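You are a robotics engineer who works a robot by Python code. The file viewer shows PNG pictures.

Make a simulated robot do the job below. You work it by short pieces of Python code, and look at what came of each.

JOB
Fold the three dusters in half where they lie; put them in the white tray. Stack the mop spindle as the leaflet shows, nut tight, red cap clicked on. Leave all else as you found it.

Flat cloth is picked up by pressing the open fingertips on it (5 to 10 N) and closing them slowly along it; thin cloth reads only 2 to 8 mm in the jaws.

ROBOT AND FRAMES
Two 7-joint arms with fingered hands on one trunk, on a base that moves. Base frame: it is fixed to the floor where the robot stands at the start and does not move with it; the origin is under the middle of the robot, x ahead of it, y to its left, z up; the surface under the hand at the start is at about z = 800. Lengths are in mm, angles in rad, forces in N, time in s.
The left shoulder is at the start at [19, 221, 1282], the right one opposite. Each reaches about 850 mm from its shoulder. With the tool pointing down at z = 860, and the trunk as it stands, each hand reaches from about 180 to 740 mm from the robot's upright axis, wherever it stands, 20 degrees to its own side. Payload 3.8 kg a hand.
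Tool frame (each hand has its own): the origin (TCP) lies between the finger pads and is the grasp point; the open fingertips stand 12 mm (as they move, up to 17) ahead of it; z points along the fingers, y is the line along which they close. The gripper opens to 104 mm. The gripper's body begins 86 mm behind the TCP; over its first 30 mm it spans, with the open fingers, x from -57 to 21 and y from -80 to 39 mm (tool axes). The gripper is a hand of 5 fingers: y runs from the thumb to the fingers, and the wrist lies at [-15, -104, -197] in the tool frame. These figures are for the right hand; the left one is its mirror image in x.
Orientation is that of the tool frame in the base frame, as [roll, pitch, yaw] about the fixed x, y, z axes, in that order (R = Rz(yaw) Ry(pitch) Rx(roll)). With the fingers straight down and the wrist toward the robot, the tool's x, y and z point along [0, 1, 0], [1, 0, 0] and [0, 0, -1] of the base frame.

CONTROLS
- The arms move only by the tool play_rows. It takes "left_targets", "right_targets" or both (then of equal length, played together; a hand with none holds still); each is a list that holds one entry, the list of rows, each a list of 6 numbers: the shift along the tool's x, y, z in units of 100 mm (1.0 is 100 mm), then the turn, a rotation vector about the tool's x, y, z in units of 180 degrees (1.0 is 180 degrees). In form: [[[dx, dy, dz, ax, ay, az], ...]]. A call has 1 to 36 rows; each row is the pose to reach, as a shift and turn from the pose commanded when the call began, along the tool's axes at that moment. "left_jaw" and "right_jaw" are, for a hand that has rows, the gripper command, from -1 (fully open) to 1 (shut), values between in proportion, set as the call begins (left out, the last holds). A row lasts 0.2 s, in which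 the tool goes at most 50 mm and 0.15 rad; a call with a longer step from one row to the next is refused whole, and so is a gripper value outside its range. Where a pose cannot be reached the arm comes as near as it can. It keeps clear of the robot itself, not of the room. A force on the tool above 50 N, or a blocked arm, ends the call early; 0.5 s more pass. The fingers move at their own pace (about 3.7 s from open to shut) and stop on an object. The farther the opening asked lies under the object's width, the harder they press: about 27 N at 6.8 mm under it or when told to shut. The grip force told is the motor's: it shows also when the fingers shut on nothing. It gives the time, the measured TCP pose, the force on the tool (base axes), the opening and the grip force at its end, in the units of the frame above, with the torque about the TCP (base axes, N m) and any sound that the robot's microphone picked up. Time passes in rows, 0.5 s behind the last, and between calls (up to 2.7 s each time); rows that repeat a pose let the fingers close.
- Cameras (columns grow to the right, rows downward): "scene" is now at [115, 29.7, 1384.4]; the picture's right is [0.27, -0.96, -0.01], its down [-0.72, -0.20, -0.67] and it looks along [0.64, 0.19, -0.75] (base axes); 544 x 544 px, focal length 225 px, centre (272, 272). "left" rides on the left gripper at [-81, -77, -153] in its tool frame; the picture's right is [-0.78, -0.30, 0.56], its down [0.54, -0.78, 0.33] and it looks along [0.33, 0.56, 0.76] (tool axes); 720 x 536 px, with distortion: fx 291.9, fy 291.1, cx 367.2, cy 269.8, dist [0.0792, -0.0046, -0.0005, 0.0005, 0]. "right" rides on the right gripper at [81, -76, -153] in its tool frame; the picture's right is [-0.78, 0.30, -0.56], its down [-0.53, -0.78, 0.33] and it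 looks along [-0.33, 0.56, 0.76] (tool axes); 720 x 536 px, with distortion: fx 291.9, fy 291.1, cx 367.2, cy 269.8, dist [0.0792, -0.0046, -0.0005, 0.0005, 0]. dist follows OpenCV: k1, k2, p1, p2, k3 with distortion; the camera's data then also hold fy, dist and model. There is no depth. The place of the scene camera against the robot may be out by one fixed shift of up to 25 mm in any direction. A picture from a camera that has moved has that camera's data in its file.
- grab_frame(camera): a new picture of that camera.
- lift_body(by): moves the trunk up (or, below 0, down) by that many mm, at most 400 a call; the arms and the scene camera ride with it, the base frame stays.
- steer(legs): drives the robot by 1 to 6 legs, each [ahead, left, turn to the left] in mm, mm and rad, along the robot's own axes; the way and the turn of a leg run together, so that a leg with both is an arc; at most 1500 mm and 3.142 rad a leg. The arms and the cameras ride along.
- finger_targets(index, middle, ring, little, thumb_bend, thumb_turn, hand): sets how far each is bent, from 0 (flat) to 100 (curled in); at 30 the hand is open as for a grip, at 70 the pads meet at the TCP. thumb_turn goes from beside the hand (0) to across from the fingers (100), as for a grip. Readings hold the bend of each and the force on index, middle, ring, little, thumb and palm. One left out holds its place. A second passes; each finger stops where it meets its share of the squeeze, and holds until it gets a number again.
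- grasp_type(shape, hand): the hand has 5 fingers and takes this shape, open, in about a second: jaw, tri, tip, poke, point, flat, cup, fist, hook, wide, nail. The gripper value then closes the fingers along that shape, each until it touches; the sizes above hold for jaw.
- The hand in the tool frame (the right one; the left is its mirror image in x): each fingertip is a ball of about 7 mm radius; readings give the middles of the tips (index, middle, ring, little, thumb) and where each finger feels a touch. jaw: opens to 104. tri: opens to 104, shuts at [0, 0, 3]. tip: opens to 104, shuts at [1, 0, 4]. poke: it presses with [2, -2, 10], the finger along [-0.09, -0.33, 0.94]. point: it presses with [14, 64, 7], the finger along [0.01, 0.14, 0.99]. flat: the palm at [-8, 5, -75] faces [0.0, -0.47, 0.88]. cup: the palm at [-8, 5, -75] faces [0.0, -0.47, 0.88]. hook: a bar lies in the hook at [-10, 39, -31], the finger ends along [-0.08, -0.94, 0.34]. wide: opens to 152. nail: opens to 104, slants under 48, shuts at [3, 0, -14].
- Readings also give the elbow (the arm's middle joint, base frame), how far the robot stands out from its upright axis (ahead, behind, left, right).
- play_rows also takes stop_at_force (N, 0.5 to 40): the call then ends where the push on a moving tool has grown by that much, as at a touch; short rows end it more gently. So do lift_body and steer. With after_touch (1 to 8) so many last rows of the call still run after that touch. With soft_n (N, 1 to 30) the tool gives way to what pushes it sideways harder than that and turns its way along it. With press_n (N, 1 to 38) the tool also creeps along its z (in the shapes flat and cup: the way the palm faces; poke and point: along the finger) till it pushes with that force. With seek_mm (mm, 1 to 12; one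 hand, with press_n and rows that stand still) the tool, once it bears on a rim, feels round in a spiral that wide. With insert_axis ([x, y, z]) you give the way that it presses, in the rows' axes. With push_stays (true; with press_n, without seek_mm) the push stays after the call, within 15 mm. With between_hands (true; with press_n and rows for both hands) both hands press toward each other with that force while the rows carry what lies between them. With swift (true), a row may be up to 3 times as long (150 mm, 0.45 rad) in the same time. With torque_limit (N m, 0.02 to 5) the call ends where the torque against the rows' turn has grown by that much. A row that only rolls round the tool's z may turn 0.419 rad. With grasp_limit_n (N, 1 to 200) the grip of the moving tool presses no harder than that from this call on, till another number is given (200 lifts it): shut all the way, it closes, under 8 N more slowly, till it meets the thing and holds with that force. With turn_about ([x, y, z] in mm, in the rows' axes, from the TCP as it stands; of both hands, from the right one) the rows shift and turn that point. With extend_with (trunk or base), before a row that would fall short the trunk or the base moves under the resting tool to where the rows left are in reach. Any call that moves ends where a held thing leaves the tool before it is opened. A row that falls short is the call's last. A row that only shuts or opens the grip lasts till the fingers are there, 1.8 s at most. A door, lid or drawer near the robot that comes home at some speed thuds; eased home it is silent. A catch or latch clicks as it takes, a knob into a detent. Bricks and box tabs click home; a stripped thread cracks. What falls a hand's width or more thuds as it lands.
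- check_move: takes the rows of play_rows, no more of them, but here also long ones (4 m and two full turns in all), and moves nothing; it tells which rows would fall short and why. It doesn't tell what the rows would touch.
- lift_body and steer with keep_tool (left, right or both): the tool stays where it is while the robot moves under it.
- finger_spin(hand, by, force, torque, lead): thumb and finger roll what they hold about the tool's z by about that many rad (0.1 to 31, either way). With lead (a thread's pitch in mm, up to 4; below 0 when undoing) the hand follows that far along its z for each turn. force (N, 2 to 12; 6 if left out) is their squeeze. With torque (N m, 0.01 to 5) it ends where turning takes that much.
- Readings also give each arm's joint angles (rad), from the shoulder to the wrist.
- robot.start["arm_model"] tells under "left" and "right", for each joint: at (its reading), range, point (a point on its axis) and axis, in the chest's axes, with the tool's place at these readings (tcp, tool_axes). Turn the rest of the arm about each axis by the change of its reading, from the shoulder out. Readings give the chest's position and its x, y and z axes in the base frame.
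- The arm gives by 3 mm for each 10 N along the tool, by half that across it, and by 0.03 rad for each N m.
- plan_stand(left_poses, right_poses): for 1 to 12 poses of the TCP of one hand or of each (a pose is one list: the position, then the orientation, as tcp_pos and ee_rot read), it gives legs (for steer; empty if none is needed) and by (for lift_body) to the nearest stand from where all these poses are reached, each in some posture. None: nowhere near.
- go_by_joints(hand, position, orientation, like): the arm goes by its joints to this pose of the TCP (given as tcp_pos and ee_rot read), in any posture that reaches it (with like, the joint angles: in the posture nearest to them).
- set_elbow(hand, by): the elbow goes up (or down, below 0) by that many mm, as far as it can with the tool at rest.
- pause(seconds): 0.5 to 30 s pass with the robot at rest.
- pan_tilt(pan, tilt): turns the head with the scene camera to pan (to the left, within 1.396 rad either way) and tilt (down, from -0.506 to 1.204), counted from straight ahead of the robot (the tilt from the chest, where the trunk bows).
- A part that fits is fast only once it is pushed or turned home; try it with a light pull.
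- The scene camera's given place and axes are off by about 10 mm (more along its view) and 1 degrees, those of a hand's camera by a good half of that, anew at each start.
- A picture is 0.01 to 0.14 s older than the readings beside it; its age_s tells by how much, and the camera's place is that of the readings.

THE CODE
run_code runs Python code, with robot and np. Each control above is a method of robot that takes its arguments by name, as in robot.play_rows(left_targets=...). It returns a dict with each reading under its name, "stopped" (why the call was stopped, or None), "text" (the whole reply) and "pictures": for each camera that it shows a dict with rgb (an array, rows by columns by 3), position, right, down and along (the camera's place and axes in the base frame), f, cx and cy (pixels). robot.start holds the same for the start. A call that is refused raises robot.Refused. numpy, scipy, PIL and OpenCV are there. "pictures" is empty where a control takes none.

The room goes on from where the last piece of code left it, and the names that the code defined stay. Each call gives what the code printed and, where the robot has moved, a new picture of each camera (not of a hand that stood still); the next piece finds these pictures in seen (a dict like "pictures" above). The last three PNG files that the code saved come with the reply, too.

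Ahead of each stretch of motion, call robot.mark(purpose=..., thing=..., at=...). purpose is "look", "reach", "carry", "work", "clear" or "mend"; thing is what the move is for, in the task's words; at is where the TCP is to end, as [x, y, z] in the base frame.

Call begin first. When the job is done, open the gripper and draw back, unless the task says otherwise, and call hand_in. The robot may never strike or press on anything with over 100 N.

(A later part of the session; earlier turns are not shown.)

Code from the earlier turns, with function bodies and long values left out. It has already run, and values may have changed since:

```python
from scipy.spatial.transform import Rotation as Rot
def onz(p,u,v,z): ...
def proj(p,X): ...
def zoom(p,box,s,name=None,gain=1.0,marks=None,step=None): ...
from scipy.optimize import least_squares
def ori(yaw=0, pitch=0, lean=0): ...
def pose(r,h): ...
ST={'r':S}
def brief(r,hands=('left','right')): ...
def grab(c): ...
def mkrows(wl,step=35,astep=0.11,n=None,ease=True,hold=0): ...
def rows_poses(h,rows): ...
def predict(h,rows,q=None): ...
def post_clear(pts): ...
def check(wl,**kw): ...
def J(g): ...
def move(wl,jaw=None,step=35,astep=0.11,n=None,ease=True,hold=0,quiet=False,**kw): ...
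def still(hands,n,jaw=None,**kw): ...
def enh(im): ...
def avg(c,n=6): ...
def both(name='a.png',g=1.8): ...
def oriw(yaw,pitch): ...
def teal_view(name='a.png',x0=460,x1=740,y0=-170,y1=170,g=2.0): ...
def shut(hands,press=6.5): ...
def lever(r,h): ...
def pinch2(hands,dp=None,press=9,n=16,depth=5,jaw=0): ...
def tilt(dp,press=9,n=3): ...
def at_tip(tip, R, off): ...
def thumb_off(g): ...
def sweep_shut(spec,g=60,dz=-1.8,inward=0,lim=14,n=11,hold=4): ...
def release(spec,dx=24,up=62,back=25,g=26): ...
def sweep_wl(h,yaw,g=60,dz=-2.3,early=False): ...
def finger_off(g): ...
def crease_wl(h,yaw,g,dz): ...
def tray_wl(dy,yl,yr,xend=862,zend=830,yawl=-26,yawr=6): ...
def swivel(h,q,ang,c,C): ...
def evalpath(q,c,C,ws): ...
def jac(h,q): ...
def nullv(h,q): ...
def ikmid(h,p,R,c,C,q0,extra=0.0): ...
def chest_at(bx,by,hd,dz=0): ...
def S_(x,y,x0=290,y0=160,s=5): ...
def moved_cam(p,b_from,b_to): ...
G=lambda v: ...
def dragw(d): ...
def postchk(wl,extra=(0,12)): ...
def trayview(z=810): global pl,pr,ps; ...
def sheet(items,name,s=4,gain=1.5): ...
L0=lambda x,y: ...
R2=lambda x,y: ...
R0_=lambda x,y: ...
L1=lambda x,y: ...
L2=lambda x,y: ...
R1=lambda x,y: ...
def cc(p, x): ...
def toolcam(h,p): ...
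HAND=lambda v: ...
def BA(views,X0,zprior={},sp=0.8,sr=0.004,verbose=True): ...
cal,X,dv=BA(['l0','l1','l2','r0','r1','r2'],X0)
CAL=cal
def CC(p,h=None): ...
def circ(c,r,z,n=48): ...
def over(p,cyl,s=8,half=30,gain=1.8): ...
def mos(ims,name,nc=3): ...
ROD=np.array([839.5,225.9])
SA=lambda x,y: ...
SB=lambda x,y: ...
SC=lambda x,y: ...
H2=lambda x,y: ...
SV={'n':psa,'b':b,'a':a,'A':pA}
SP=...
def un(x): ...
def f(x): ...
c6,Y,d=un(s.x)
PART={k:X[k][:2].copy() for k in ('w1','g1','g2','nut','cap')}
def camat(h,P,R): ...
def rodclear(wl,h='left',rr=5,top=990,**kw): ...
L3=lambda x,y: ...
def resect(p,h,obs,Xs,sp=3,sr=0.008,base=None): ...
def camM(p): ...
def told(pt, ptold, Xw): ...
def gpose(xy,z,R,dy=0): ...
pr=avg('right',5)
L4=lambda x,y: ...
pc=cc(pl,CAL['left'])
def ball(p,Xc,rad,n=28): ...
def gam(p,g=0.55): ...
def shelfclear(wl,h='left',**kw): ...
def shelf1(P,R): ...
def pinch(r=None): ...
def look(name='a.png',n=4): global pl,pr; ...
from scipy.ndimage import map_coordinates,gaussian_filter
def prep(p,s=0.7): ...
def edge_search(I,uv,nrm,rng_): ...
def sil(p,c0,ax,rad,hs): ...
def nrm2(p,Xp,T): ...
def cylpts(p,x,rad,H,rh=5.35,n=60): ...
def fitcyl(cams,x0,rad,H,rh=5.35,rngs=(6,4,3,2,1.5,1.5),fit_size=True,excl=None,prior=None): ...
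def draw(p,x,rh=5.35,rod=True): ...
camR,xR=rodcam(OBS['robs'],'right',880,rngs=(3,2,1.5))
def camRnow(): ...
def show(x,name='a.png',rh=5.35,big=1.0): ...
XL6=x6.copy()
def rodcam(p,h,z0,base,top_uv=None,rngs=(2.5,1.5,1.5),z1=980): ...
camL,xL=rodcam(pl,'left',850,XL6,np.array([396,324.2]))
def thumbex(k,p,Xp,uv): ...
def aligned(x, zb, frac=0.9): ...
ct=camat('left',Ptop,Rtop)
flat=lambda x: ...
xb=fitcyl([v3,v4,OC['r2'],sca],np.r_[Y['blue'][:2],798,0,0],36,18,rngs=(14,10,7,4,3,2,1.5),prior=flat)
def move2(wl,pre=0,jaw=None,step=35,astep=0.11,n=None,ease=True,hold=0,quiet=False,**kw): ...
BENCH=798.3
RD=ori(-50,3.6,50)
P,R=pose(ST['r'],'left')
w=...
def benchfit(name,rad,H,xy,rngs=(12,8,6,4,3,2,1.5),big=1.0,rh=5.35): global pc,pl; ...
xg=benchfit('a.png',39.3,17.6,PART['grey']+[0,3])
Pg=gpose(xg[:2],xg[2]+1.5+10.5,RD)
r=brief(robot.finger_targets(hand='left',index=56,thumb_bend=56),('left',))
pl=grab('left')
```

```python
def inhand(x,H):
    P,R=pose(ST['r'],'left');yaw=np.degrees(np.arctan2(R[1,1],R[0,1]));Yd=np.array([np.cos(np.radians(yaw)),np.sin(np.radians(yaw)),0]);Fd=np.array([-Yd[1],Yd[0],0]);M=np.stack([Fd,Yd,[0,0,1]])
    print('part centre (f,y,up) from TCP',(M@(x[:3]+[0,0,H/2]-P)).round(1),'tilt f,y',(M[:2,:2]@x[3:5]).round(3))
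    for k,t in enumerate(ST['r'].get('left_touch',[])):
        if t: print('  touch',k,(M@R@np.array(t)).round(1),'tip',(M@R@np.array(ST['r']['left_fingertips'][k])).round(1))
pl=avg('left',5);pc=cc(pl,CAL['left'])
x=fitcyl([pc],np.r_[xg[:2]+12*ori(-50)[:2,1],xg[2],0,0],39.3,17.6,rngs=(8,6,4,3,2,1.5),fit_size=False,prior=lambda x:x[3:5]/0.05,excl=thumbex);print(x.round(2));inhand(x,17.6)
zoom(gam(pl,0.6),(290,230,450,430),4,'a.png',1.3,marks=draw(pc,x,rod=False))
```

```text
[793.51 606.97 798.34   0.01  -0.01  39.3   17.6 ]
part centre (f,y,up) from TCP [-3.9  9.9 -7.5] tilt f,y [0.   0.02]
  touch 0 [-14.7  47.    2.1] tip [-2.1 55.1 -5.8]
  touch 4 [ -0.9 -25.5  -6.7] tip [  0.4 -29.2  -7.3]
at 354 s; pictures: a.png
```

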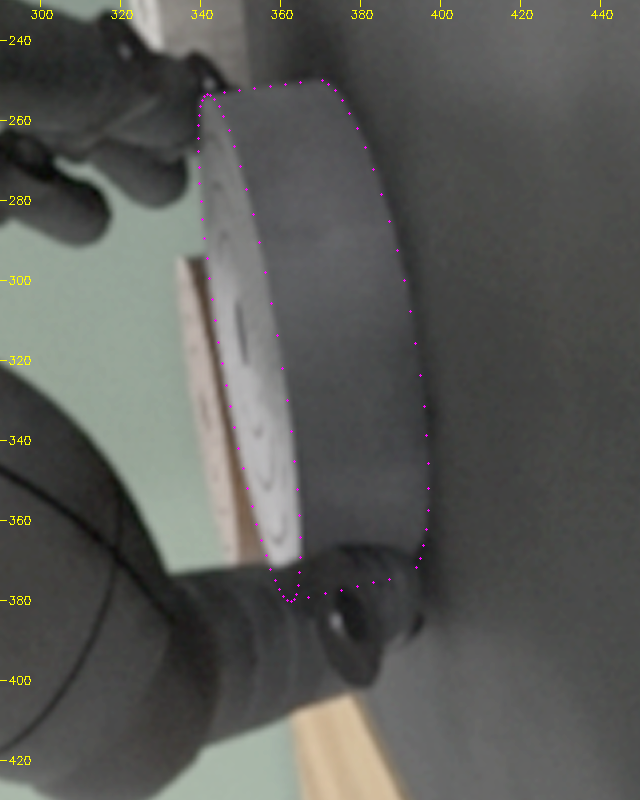

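```python
robot.mark(purpose="mend",thing="grey disc",at=[795,602,814])
P,R=pose(ST['r'],'left');Yd=ori(-50)[:,1];Fd=np.array([-Yd[1],Yd[0],0])
move2({'left':[(P+13.5*Yd-4.0*Fd+[0,0,-0.6],R)]},pre=3,jaw=98,n=5)
r=brief(robot.finger_targets(hand='left',index=50,thumb_bend=43),('left',));print(r['left_fingertips'],r['left_bend'])
pl=avg('left',5);pc=cc(pl,CAL['left'])
x=fitcyl([pc],np.r_[x[:3],0,0],39.3,17.6,rngs=(8,6,4,3,2,1.5),fit_size=False,prior=lambda x:x[3:5]/0.05,excl=thumbex);print(x.round(2));inhand(x,17.6)
zoom(gam(pl,0.6),(290,240,450,440),4,'a.png',1.3,marks=draw(pc,x,rod=False))
```

```text
t 356.4 stopped: None | base [212.4, 294.5, -0.203] chest [216.8, 296.4, 1171.6]
  left [795.8, 604.3, 813.2] [3.051, -0.876, 0.771] F [-1.0, 0.2, -1.1] T [0.01, -0.19, -0.03] gap 97.2 grip 0.0 ff [0.0, 0.0, 0.0, 0.0, 0.0, 0.0] el [416.8, 772.7, 1142.2]
  * left joints allow a turn about the tool's z of : [0.349, -2.443]
  * stops so far : 1
t 357.7 stopped: None | base [212.4, 294.5, -0.203] chest [216.4, 296.3, 1171.6]
  left [795.3, 603.9, 813.7] [3.054, -0.878, 0.769] F [-1.5, 1.7, 1.2] T [0.1, -0.11, -0.08] gap 71.5 grip 2.4 ff [1.1, 0.0, 0.0, 0.0, 3.2, 0.0] el [416.8, 772.7, 1142.2]
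  * left_mean force : [-1.22, 0.77, -0.24]
  * left_touch : [[-5.9, 38.7, 4.6], None, None, None, [-5.0, -44.0, 8.8]]
  * right_mean force : [-1.76, 0.35, 1.69]
  * stops so far : 1
[[-7.1, 44.1, 5.5], [10.7, 56.9, 4.4], [26.7, 56.0, -0.1], [43.0, 54.3, -18.2], [-2.4, -43.1, 3.8]] [41.0, 32.0, 33.0, 33.0, 43.0, 98.0]
[794.7  604.53 798.25   0.01  -0.01  39.3   17.6 ]
part centre (f,y,up) from TCP [-0.1 -0.9 -6.7] tilt f,y [0.   0.01]
  touch 0 [-0.2 39.1 -5.3] tip [-0.3 44.5 -6.5]
  touch 4 [  3.6 -43.4 -11.9] tip [  1.4 -42.8  -6.7]
at 358 s; pictures: scene, left, a.png
```

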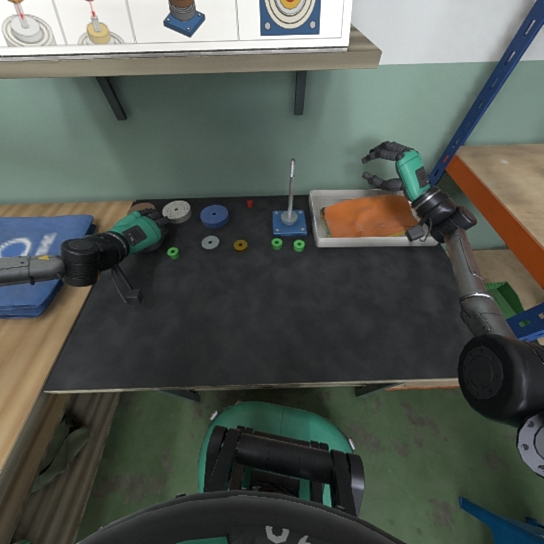

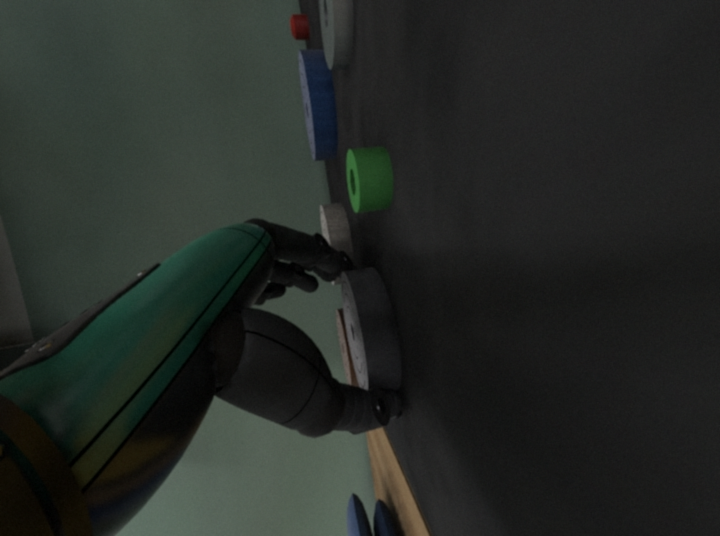

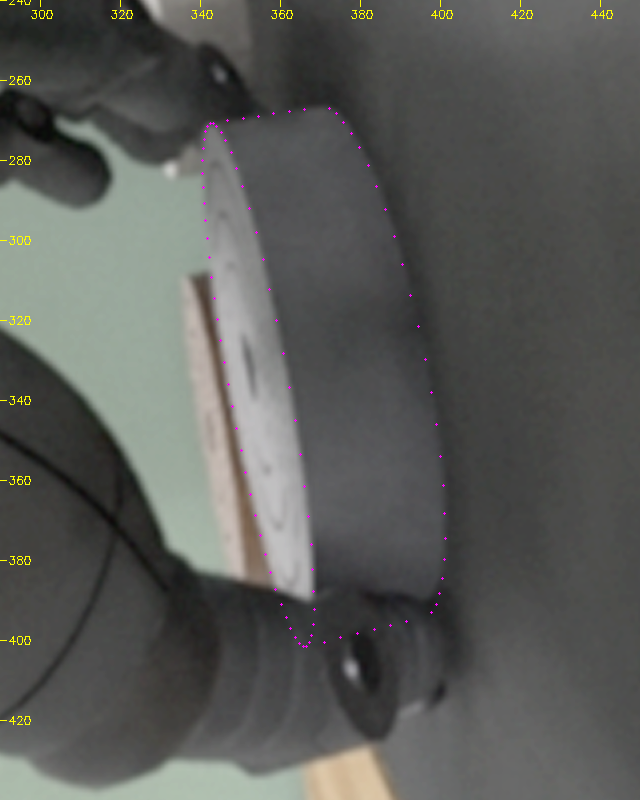

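```python
r=brief(robot.finger_targets(hand='left',index=54,thumb_bend=48),('left',));print(r['left_fingertips'],r['left_bend'])
pl=avg('left',5);pc=cc(pl,CAL['left'])
x=fitcyl([pc],np.r_[x[:3],0,0],39.3,17.6,rngs=(8,6,4,3,2,1.5),fit_size=False,prior=lambda x:x[3:5]/0.05,excl=thumbex);print(x.round(2));inhand(x,17.6)
```

```text
t 358.8 stopped: None | base [212.4, 294.5, -0.203] chest [216.4, 296.4, 1171.6]
  left [795.3, 604.2, 813.6] [3.054, -0.878, 0.769] F [-1.3, 1.7, 1.8] T [0.08, -0.09, -0.07] gap 68.2 grip 9.9 ff [9.4, 0.1, 0.0, 0.1, 11.8, 0.1] el [416.8, 772.7, 1142.2]
  * left_mean force : [-1.01, 1.23, 1.26]
  * left_touch : [[-7.1, 37.0, 4.6], None, None, None, [-4.0, -38.0, 4.1]]
  * right_mean force : [-1.74, 0.34, 1.74]
  * stops so far : 1
[[-6.9, 42.1, 4.8], [10.7, 56.9, 4.4], [26.7, 56.0, -0.1], [43.0, 54.3, -18.2], [-2.3, -40.7, 3.3]] [43.0, 32.0, 33.0, 33.0, 53.0, 98.0]
[794.22 604.03 798.4    0.01  -0.01  39.3   17.6 ]
part centre (f,y,up) from TCP [-0.9 -0.6 -6.4] tilt f,y [0.   0.02]
  touch 0 [-1.  37.4 -6.3] tip [-0.7 42.5 -6. ]
  touch 4 [  0.6 -37.6  -7.8] tip [  1.1 -40.4  -6.1]
at 359 s; pictures: scene
```

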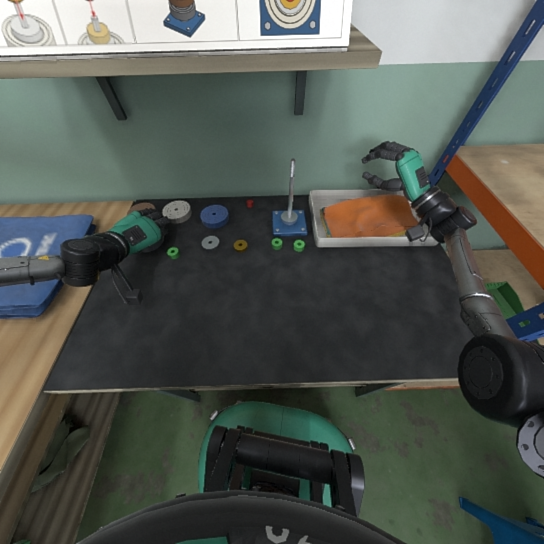

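```python
RODT=told(camL,ct,X['rodtop'])[0];print('rod top told',RODT.round(1))
def intool(x):
    P,R=pose(ST['r'],'left');return R.T@(x[:3]-P)
def carry(xin,Rp,name,via,zb=9.0,yaw=-70,step=34):
    P,R=pose(ST['r'],'left');Rt=Rot.from_euler('z',yaw-Rp,degrees=True).as_matrix()@R
    Pt=RODT+[0,0,zb]-Rt@xin
    robot.mark(purpose="carry",thing=name,at=[float(v) for v in Pt])
    ro=lambda f: Rot.from_euler('z',(yaw-Rp)*f,degrees=True).as_matrix()@R
    w={'left':[(P+[-2,0,30],R)]+[(v,ro(f)) for v,f in via]+[(Pt+[-52,62,-6],ro(0.9)),(Pt+[-24,20,4],Rt),(Pt,Rt)]}
    print('shelf',round(shelfclear(w,step=step)));return w
xin=intool(x);w=carry(xin,-50,'grey disc',[([770,520,890],0.2),([760,400,945],0.55)]);check(w,step=34)
move(w,step=32)
def measure(xin,rad,H,big=1.0,rh=5.35,tilt=(0,0),z0=880):
    global pl,pr,camL,pc
    pl=avg('left',4);pr=avg('right',4);pc=cc(pl,CAL['left']);P,R=pose(ST['r'],'left')
    c0=cc(pl,CAL['left']+XL6);g=proj(c0,X['rodtop'])[0];I=prep(pl);best=None
    hs=np.arange(z0,980,2.5)
    for dv_ in np.arange(-7,7.1,1.0):   # coarse search across the rod
        Xp,T=sil(c0,np.r_[ROD,0.],np.array([0,0,1.]),4.9,hs);uv,n=nrm2(c0,Xp,T);uv=uv+[0,dv_]
        V=[np.stack([map_coordinates(I[...,k],[(uv+s_*n)[:,1],(uv+s_*n)[:,0]],order=1,mode='nearest') for k in range(3)],-1) for s_ in (-1.2,1.2)]
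        sc_=np.linalg.norm(V[0]-V[1],axis=1).clip(0,1.5).reshape(2,-1).mean(1).prod()
        if best is None or sc_>best[0]: best=(sc_,dv_)
    base=XL6+np.r_[0,0,0,best[1]/291.,0,0]
    camL,xl=rodcam(pl,'left',z0,base)
    x0=np.r_[told(pc,camL,P+R@xin)[0],tilt]
    x=fitcyl([camL,camRnow()],x0,rad,H,rh,rngs=(6,4,3,2,1.5,1.5),excl=thumbex)
    print('dv',best[1],'guess',x0[:3].round(1),'fit',x.round(3),'offset',(x[:2]-ROD).round(2));show(x,big=big,rh=rh);return x
x=measure(xin,39.3,17.6,1.5)
```

```text
rod top told [840.5 231.2 983.4]
shelf 14
18 rows; every row is in reach
left fingertips at the last pose, as now bent (base frame): [[855.0, 192.0, 1003.0], [870.0, 182.0, 1018.0], [876.0, 186.0, 1033.0], [872.0, 187.0, 1057.0], [828.0, 270.0, 1002.0]]
  left maxerr 0.0 q [ 1.82  0.62 -1.8   1.81  0.56 -0.93  0.35] elbow [ 577.  598. 1194.] post 486
t 363.0 stopped: None | base [212.4, 294.5, -0.203] chest [217.2, 295.9, 1171.2]
  left [841.6, 231.0, 1009.2] [3.046, -0.874, 0.424] F [-1.1, 0.3, -1.5] T [-0.05, -0.21, -0.02] gap 68.1 grip 9.7 ff [9.8, 0.1, 0.1, 0.1, 9.7, 0.1] el [576.0, 599.1, 1198.0]
  * left_touch : [[-6.8, 37.7, 4.4], None, None, None, [-5.6, -36.4, 2.4]]
  * left joints allow a turn about the tool's z of : [3.142, -2.793]
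  * stops so far : 1
dv -3.0 guess [839.9 227.  996.3] fit [837.03 226.47 995.76   0.02   0.03  38.58  18.28] offset [-2.47  0.57]
at 363 s; pictures: scene, left, a.png
```

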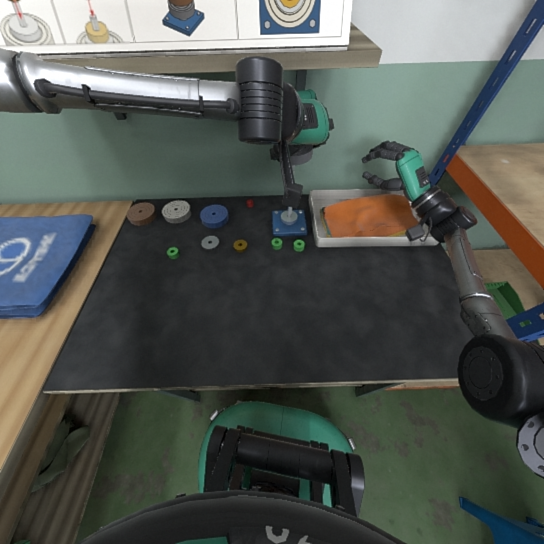

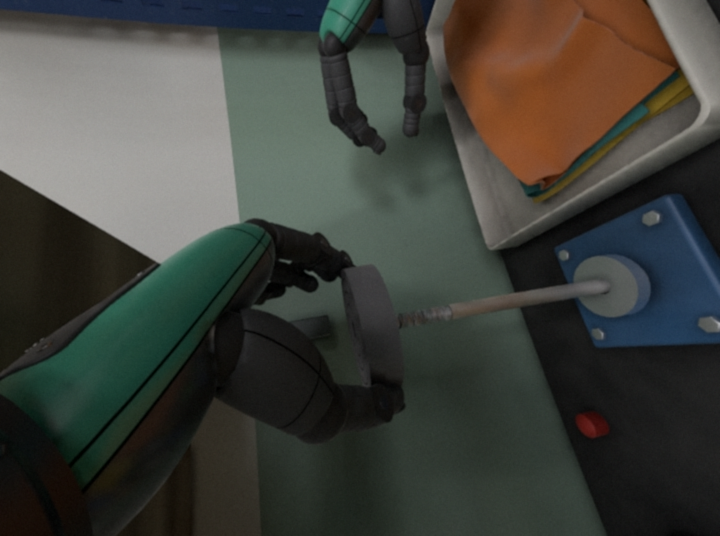

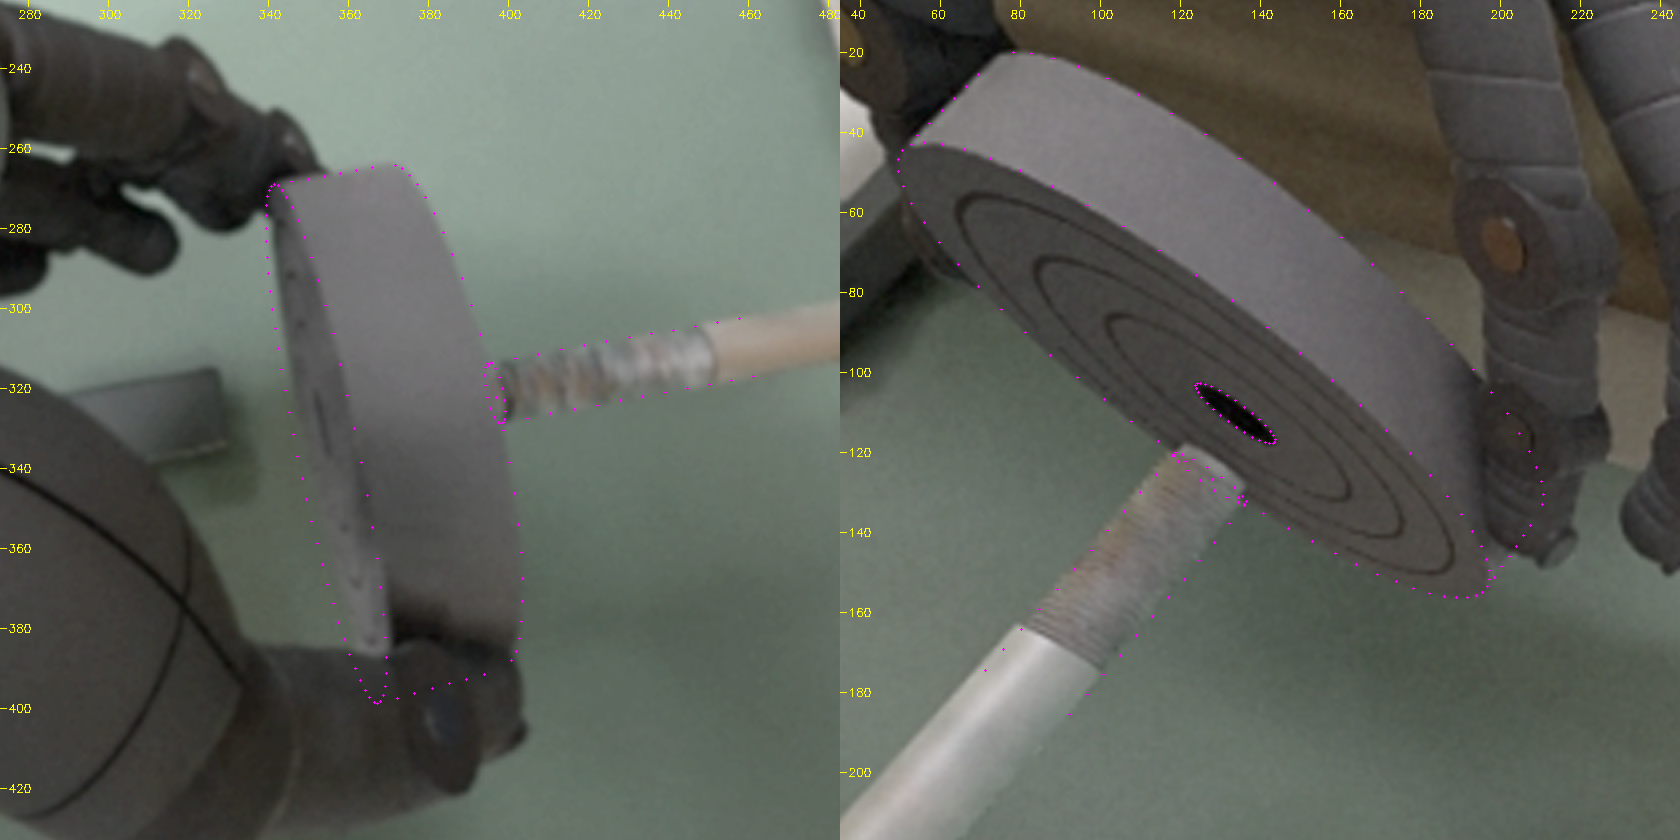

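```python
def refitR():
    global camR
    camR,xr=rodcam(pr,'right',885,np.zeros(6),rngs=(3,2,1.5),z1=976);return xr
def measure(xin,rad,H,big=1.0,rh=5.35,tilt=(0,0),z0=880):
    global pl,pr,camL,pc
    pl=avg('left',4);pr=avg('right',4);pc=cc(pl,CAL['left']);P,R=pose(ST['r'],'left');xr=refitR()
    c0=cc(pl,CAL['left']+XL6);I=prep(pl);best=None;hs=np.arange(z0,980,2.5)
    for dv_ in np.arange(-7,7.1,1.0):   # coarse search across the rod
        Xp,T=sil(c0,np.r_[ROD,0.],np.array([0,0,1.]),4.9,hs);uv,n=nrm2(c0,Xp,T);uv=uv+[0,dv_]
        V=[np.stack([map_coordinates(I[...,k],[(uv+s_*n)[:,1],(uv+s_*n)[:,0]],order=1,mode='nearest') for k in range(3)],-1) for s_ in (-1.2,1.2)]
        sc_=np.linalg.norm(V[0]-V[1],axis=1).clip(0,1.5).reshape(2,-1).mean(1).prod()
        if best is None or sc_>best[0]: best=(sc_,dv_)
    camL,xl=rodcam(pl,'left',z0,XL6+np.r_[0,0,0,best[1]/291.,0,0])
    x0=np.r_[told(pc,camL,P+R@xin)[0],tilt]
    x=fitcyl([camL,camR],x0,rad,H,rh,rngs=(6,4,3,2,1.5,1.5),excl=thumbex)
    print('dv',best[1],'R',np.degrees(xr[:3]).round(2),xr[3].round(2),'guess',x0[:3].round(1),'fit',x.round(3),'offset',(x[:2]-ROD).round(2));show(x,big=big,rh=rh);return x
x=measure(xin,38.8,18,1.5)
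```

```text
dv -3.0 R [ 0.2   0.19 -0.31] 0.06 guess [839.9 227.1 996.3] fit [837.96 227.23 995.01   0.03   0.03  38.63  18.27] offset [-1.54  1.33]
at 363 s; pictures: a.png
```

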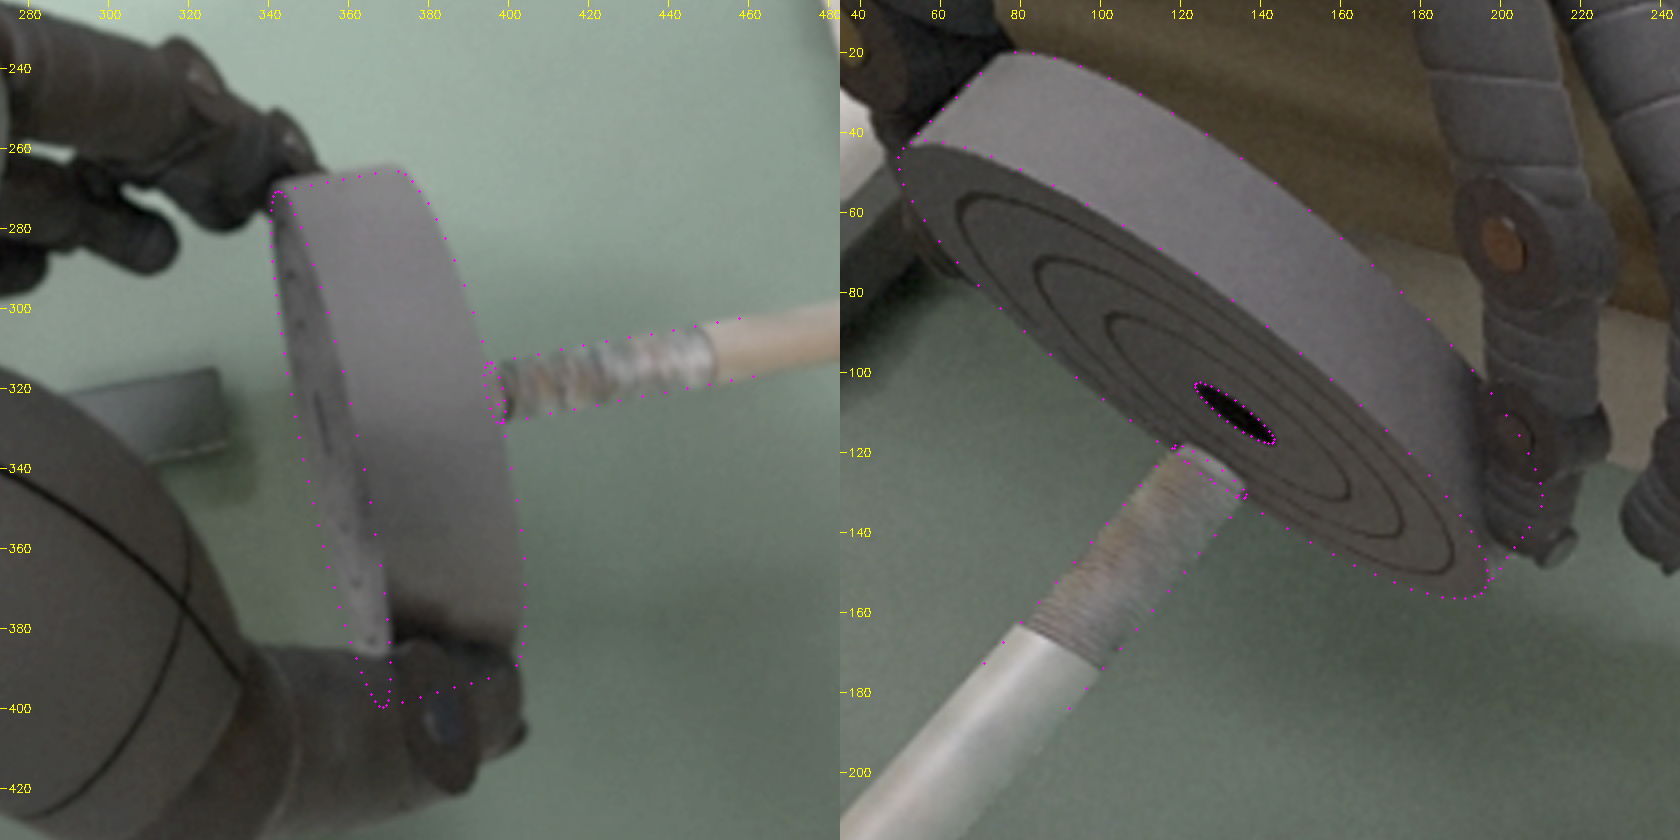

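```python
def fit2(x0,rad,H,rh=5.35,rngs=(6,4,3,2,1.5,1.5)):
    cams=[camL,camR];Is=[prep(p) for p in cams];x=np.r_[x0,rad,H,0,0,0].astype(float)
    xs=lambda x,k: x[:7]+(np.r_[0,0,x[7],x[8],x[9],0,0] if k==0 else 0)
    for rg in rngs:
        D=[]
        for k,(p,I) in enumerate(zip(cams,Is)):
            y=xs(x,k);Xp,T,V=cylpts(p,y,y[5],y[6],rh);uv,n=nrm2(p,Xp,T);d,g=edge_search(I,uv,n,rg);V&=~thumbex(k,p,Xp,uv)
            w_=np.minimum(g/0.8,1)*V;w_[-12:]*=2 if k==0 else 1;D.append((uv+d[:,None]*n,n,w_))
        def f(x):
            o=[w_*((proj(p,cylpts(p,xs(x,k),x[5],x[6],rh)[0])-tg)*n).sum(1) for k,(p,(tg,n,w_)) in enumerate(zip(cams,D))]
            return np.concatenate(o+[[(x[5]-rad)/0.3,(x[6]-H)/0.5,x[7]/4,x[8]/0.02,x[9]/0.02],(x[:3]-x0[:3])/20,(x[3:5]-x0[3:5])/0.5])
        x=least_squares(f,x,loss='cauchy',f_scale=0.5*rg,x_scale=[1,1,1,.03,.03,1,1,1,.03,.03]).x
    return x[:7],xs(x,0)
def show(x,name='a.png',rh=5.35,big=1.0,xl=None):
    hw=70*big;s_=6/big;m=proj(camR,x[:3])[0]
    mos([zoom(gam(camL,0.7),(378-hw,328-hw,378+hw,328+hw),s_,None,1.3,marks=draw(camL,x if xl is None else xl,rh)),zoom(gam(camR,0.7),(m[0]-hw,m[1]-hw,m[0]+hw,m[1]+hw),s_,None,1.1,marks=draw(camR,x,rh))],name,2)
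def measure(xin,rad,H,big=1.0,rh=5.35,tilt=(0,0),z0=880):
    global pl,pr,camL,pc
    pl=avg('left',4);pr=avg('right',4);pc=cc(pl,CAL['left']);P,R=pose(ST['r'],'left');xr=refitR()
    c0=cc(pl,CAL['left']+XL6);I=prep(pl);best=None;hs=np.arange(z0,980,2.5)
    for dv_ in np.arange(-7,7.1,1.0):   # coarse search across the rod
        Xp,T=sil(c0,np.r_[ROD,0.],np.array([0,0,1.]),4.9,hs);uv,n=nrm2(c0,Xp,T);uv=uv+[0,dv_]
        V=[np.stack([map_coordinates(I[...,k],[(uv+s_*n)[:,1],(uv+s_*n)[:,0]],order=1,mode='nearest') for k in range(3)],-1) for s_ in (-1.2,1.2)]
        sc_=np.linalg.norm(V[0]-V[1],axis=1).clip(0,1.5).reshape(2,-1).mean(1).prod()
        if best is None or sc_>best[0]: best=(sc_,dv_)
    camL,xl=rodcam(pl,'left',z0,XL6+np.r_[0,0,0,best[1]/291.,0,0])
    x0=np.r_[told(pc,camL,P+R@xin)[0],tilt];x,xl=fit2(x0,rad,H,rh)
    print('dv',best[1],'guess',x0[:3].round(1),'fit',x.round(3),'left dz %.1f'%(xl[2]-x[2]),'offset',(x[:2]-ROD).round(2));show(x,big=big,rh=rh,xl=xl);return x
x=measure(xin,38.7,18.2,1.5)
def thread(x,depth=14,frac=0.8):
    Pa,Ra=aligned(x,989.5,frac);move({'left':[(Pa,Ra)]},n=2,quiet=True);P,R=pose(ST['r'],'left');print('aim',Pa.round(1),'got',P,'F0',ST['r']['left_wrist_force'])
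    return move({'left':[(P+[0,0,-(5+depth)],R)]},n=4,ease=False,stop_at_force=3)
```

```text
dv -3.0 guess [839.9 227.  996.3] fit [837.09 225.79 994.53   0.01   0.03  38.36  18.18] left dz 0.4 offset [-2.41 -0.11]
at 363 s; pictures: a.png
```

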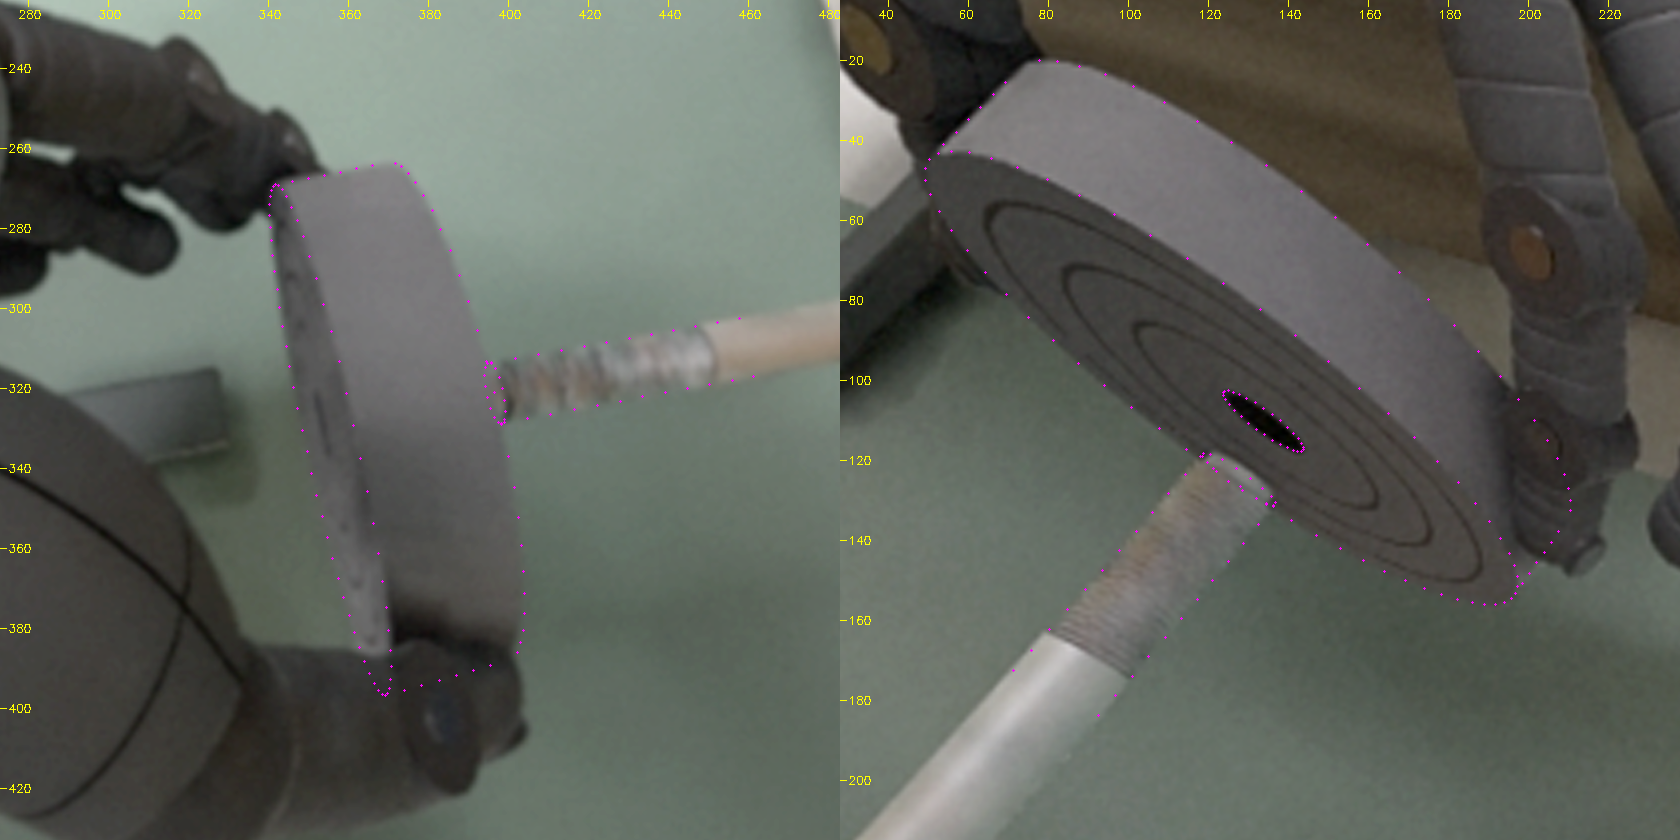

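```python
def lower(zfrom,zto):
    # slide from bottom height zfrom to the stack top zto (true heights)
    P,R=pose(ST['r'],'left');d=zfrom-zto-9
    if d>4: move({'left':[(P+[0.3*d/140,0.3*d/140,-d],R)]},n=max(2,int(d/17)+1),quiet=True);print('F',ST['r']['left_wrist_force'],ST['r']['stopped'])
    if ST['r']['stopped']: return ST['r']
    P,R=pose(ST['r'],'left');return move({'left':[(P+[0,0,-13],R)]},n=3,ease=False,stop_at_force=2.5)
robot.mark(purpose="carry",thing="grey disc",at=[844,231,842])
r=thread(x,16)
if not r['stopped']: lower(968.5,827)
pl=grab('left');zoom(gam(pl,0.6),(290,230,470,430),4,'a.png',1.3)
```

```text
aim [ 843.8  230.6 1004.2] got [ 843.7  231.3 1004.5] F0 [-0.6, 0.6, -1.6]
t 365.0 stopped: None | base [212.4, 294.5, -0.203] chest [217.2, 296.3, 1171.3]
  left [844.3, 231.6, 984.2] [3.077, -0.898, 0.398] F [-0.7, 0.3, -1.6] T [-0.04, -0.2, -0.01] gap 68.1 grip 10.2 ff [9.8, 0.0, 0.1, 0.0, 9.8, 0.0] el [579.0, 593.1, 1189.9]
  * left_touch : [[-7.5, 37.0, 4.5], None, None, None, [-6.1, -36.1, 2.4]]
  * left joints allow a turn about the tool's z of : [3.142, -2.967]
  * stops so far : 1
F [-0.3, 0.3, -1.7] None
t 368.2 stopped: stopped in row 3 (left hand): the force on the tool changed by as much as was asked; the commanded pose now lies on the row's line, as far along as the tool got | base [212.4, 294.5, -0.203] chest [217.2, 296.1, 1170.1]
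  left [843.9, 230.7, 844.8] [3.08, -0.9, 0.392] F [-0.7, 0.4, -1.0] T [-0.05, -0.2, -0.04] gap 68.2 grip 9.6 ff [9.8, 0.0, 0.1, 0.0, 9.6, 0.0] el [581.0, 570.9, 1113.1]
  * left_touch : [[-6.3, 37.5, 5.3], None, None, None, [-6.2, -35.1, 1.4]]
  * left joints allow a turn about the tool's z of : [2.443, -2.618]
  * stops so far : 1
  * stopped in row 3 (left hand) : the force on the tool changed by as much as was asked; the commanded pose now lies on the row's line, as far along as the tool got
at 368 s; pictures: scene, left, a.png
```

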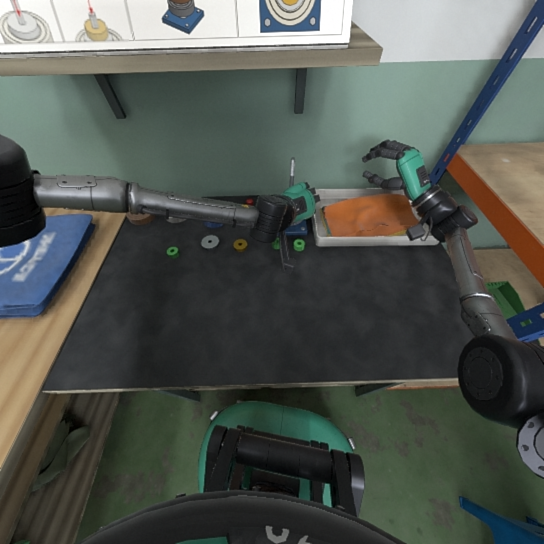

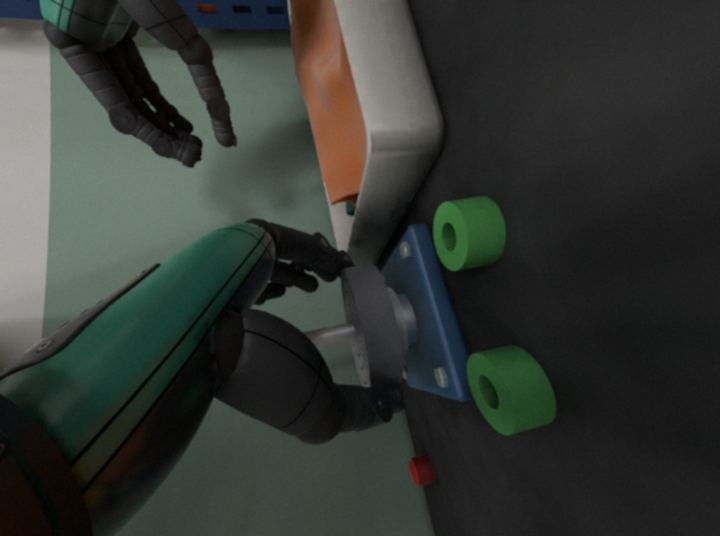

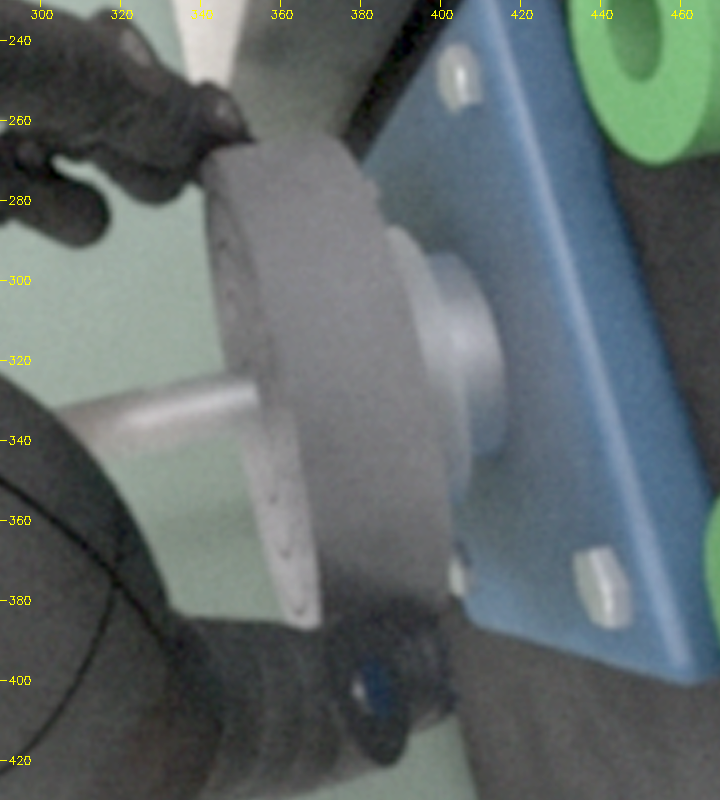

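```python
MID=np.array([-3.8,0,4.2])
RS=ori(-55,7,50);P,R=pose(ST['r'],'left');Pg=gpose(PART['g2']+[0,4],BENCH+10,RS)
robot.mark(purpose="reach",thing="green spacer",at=[float(v) for v in Pg])
w={'left':[(P+[-20,-7,8],R),([785,228,868],ori(-65,5,51)),(Pg+[-22,-10,46],RS)]}
move2(w,pre=2,jaw=90,step=22)
xg=benchfit('a.png',13.3,13.6,PART['g2']+[0,4],rngs=(8,6,4,3,2,1.5))
```

```text
t 371.3 stopped: None | base [212.4, 294.5, -0.203] chest [216.9, 296.3, 1171.2]
  left [740.2, 257.6, 859.7] [2.946, -0.86, 0.763] F [-0.8, 0.2, -1.2] T [0.0, -0.21, -0.01] gap 86.6 grip 0.1 ff [0.0, 0.0, 0.1, 0.0, 0.0, 0.0] el [572.2, 586.1, 1093.0]
  * left joints allow a turn about the tool's z of : [4.014, -2.094]
  * stops so far : 1
fit [764.08 266.36 799.3   -0.01  -0.01  13.3   13.6 ]
at 371 s; pictures: scene, left, a.png
```

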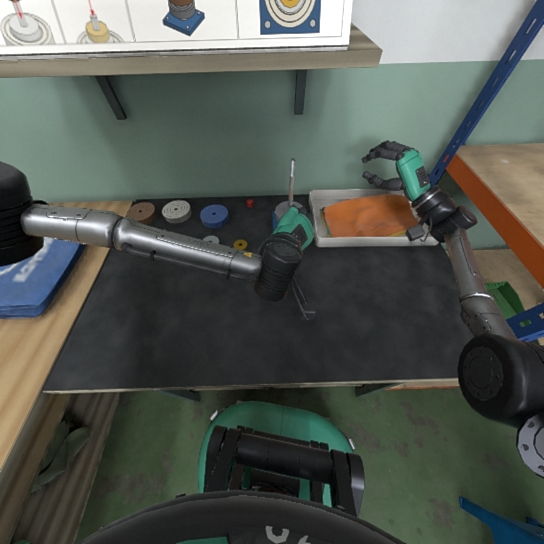

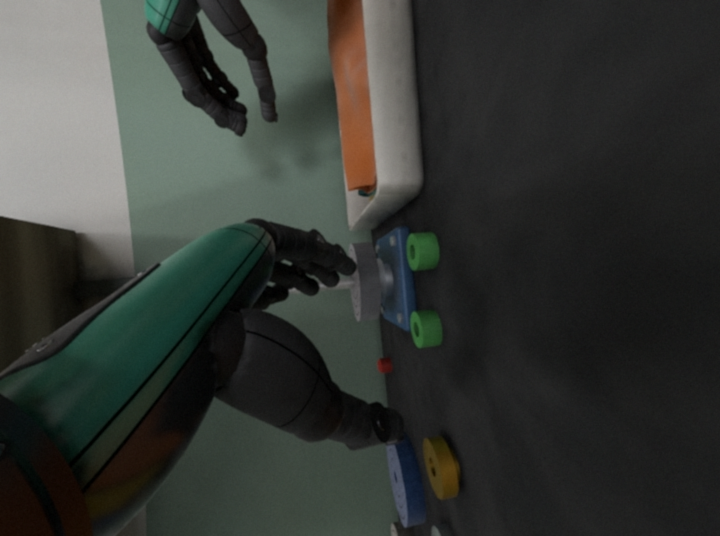

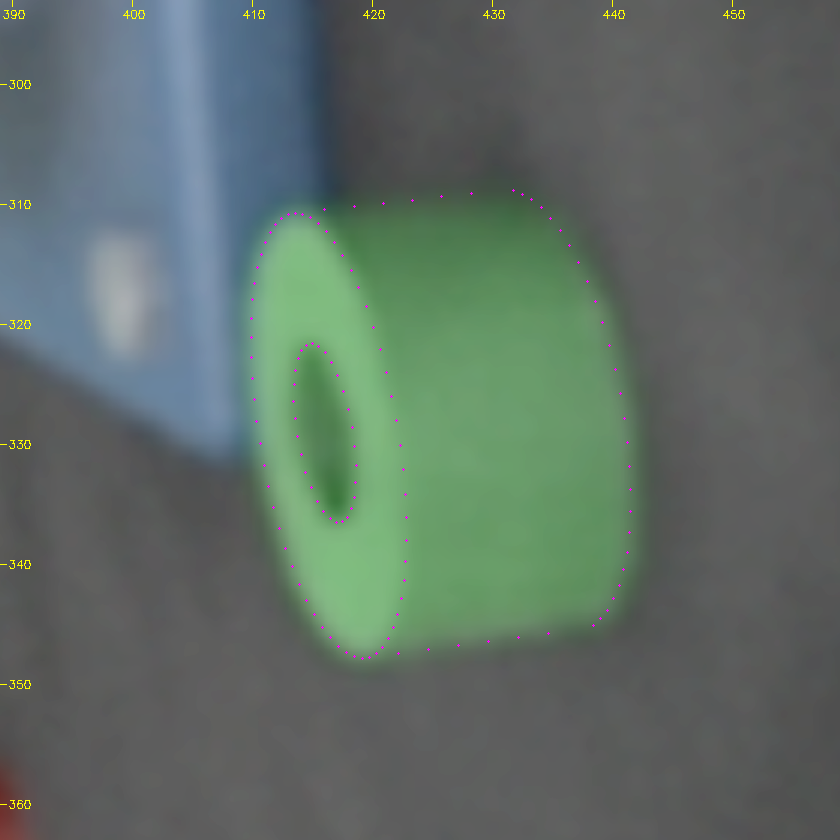

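```python
MID=np.array([-5.5,0,3.8]);RS=ori(-55,5,50)
Pg=gpose(xg[:2],xg[2]+1.3+8.6,RS)
move({'left':[(Pg+[-6,-3,24],RS),(Pg,RS)]},jaw=42,n=9)
def pinch_t(i,t,rad,H,x0,tilt=(0,0)):
    global pl,pc
    r=brief(robot.finger_targets(hand='left',index=i,thumb_bend=t),('left',));print(r['left_fingertips'],r['left_bend'])
    pl=avg('left',5);pc=cc(pl,CAL['left'])
    x=fitcyl([pc],np.r_[x0[:3],tilt],rad,H,rngs=(8,6,4,3,2,1.5),fit_size=False,prior=lambda x:x[3:5]/0.05,excl=thumbex);print(x.round(2));inhand(x,H)
    hw=int(rad*1.7+30);zoom(gam(pl,0.6),(370-hw,330-hw,370+hw,330+hw),380/hw,'a.png',1.3,marks=draw(pc,x,rod=False));return x
x=pinch_t(73,66,13.3,13.6,xg)
```

```text
t 373.5 stopped: None | base [212.4, 294.5, -0.203] chest [217.3, 296.2, 1169.9]
  left [763.4, 268.1, 815.5] [3.015, -0.867, 0.71] F [-0.9, 0.3, -0.8] T [0.0, -0.17, -0.03] gap 42.1 grip 0.0 ff [0.1, 0.1, 0.0, 0.0, 0.0, 0.1] el [571.2, 580.8, 1081.1]
  * left joints allow a turn about the tool's z of : [3.665, -2.269]
  * stops so far : 1
t 374.8 stopped: None | base [212.4, 294.5, -0.203] chest [217.3, 296.2, 1170.0]
  left [763.4, 268.1, 815.8] [3.015, -0.867, 0.71] F [-0.9, 0.4, -0.8] T [-0.01, -0.17, -0.04] gap 2.0 grip 0.1 ff [0.1, 0.0, 0.0, 0.0, 0.0, 0.1] el [571.2, 580.8, 1081.1]
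  * left_mean force : [-0.88, 0.32, -0.78]
  * right_mean force : [-1.64, 0.51, 1.55]
  * stops so far : 1
[[-4.1, 2.9, 0.5], [10.9, 27.5, 4.0], [26.6, 29.4, -0.1], [41.9, 31.6, -12.3], [-0.7, -13.2, 2.0]] [72.0, 54.0, 54.0, 53.0, 66.0, 100.0]
[825.77 277.19 790.26  -0.37  -0.25  13.3   13.6 ]
part centre (f,y,up) from TCP [ 56.2  28.5 -18.7] tilt f,y [-0.44 -0.01]
at 375 s; pictures: scene, left, a.png
```

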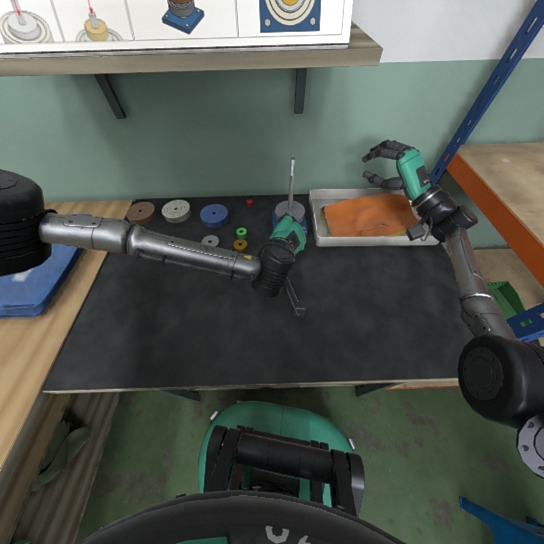

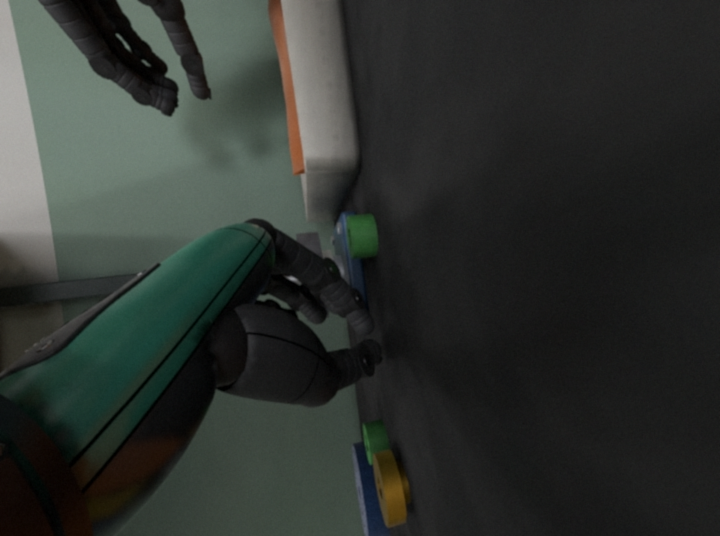

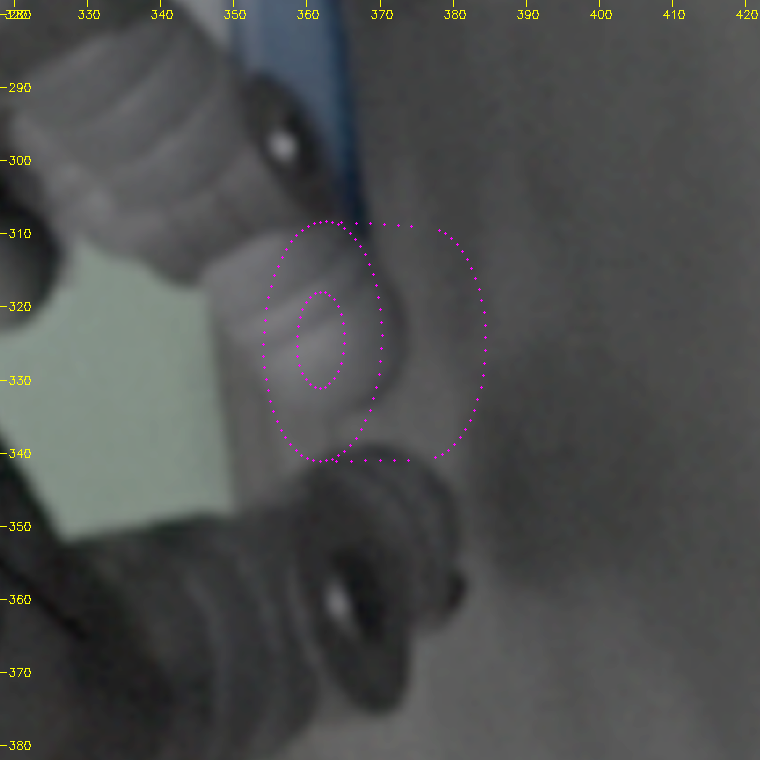

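```python
psa=cc(avg('scene',6),CAL['scene']);zoom(psa,(220,215,270,260),14,'b.png',1.2)
robot.mark(purpose="mend",thing="green spacer",at=[793,356,813])
P,R=pose(ST['r'],'left');RS=ori(-85,5,50)
move({'left':[(P+[-4,2,26],R),([762,352,860],RS)]},n=7,jaw=30)
r=brief(robot.grasp_type(shape='tip',hand='left'),('left',));print(r['left_fingertips'],r['left_bend'])
```

```text
t 376.8 stopped: None | base [212.4, 294.4, -0.203] chest [217.4, 295.8, 1170.1]
  left [762.6, 351.1, 859.7] [3.001, -0.87, 0.194] F [-0.3, 0.1, -1.6] T [-0.1, -0.17, -0.01] gap 28.7 grip 0.1 ff [0.0, 0.0, 0.0, 0.1, 0.0, 0.0] el [493.9, 723.9, 1140.1]
  * left joints allow a turn about the tool's z of : [0.524, -4.014]
  * stops so far : 1
t 377.7 stopped: None | base [212.4, 294.5, -0.203] chest [217.2, 296.3, 1170.1]
  left [762.6, 351.3, 859.9] [3.001, -0.87, 0.195] F [-0.4, 0.2, -1.5] T [-0.1, -0.18, -0.01] gap 98.2 grip 0.0 ff [0.0, 0.1, 0.0, 0.1, 0.0, 0.0] el [494.1, 723.0, 1140.0]
  * stops so far : 1
[[-0.4, 58.7, 2.0], [9.0, -4.5, -45.8], [24.9, -8.1, -52.4], [36.8, -8.8, -57.0], [-0.3, -58.6, 1.6]] [31.0, 92.0, 93.0, 93.0, 33.0, 97.0]
at 378 s; pictures: scene, left, b.png
```

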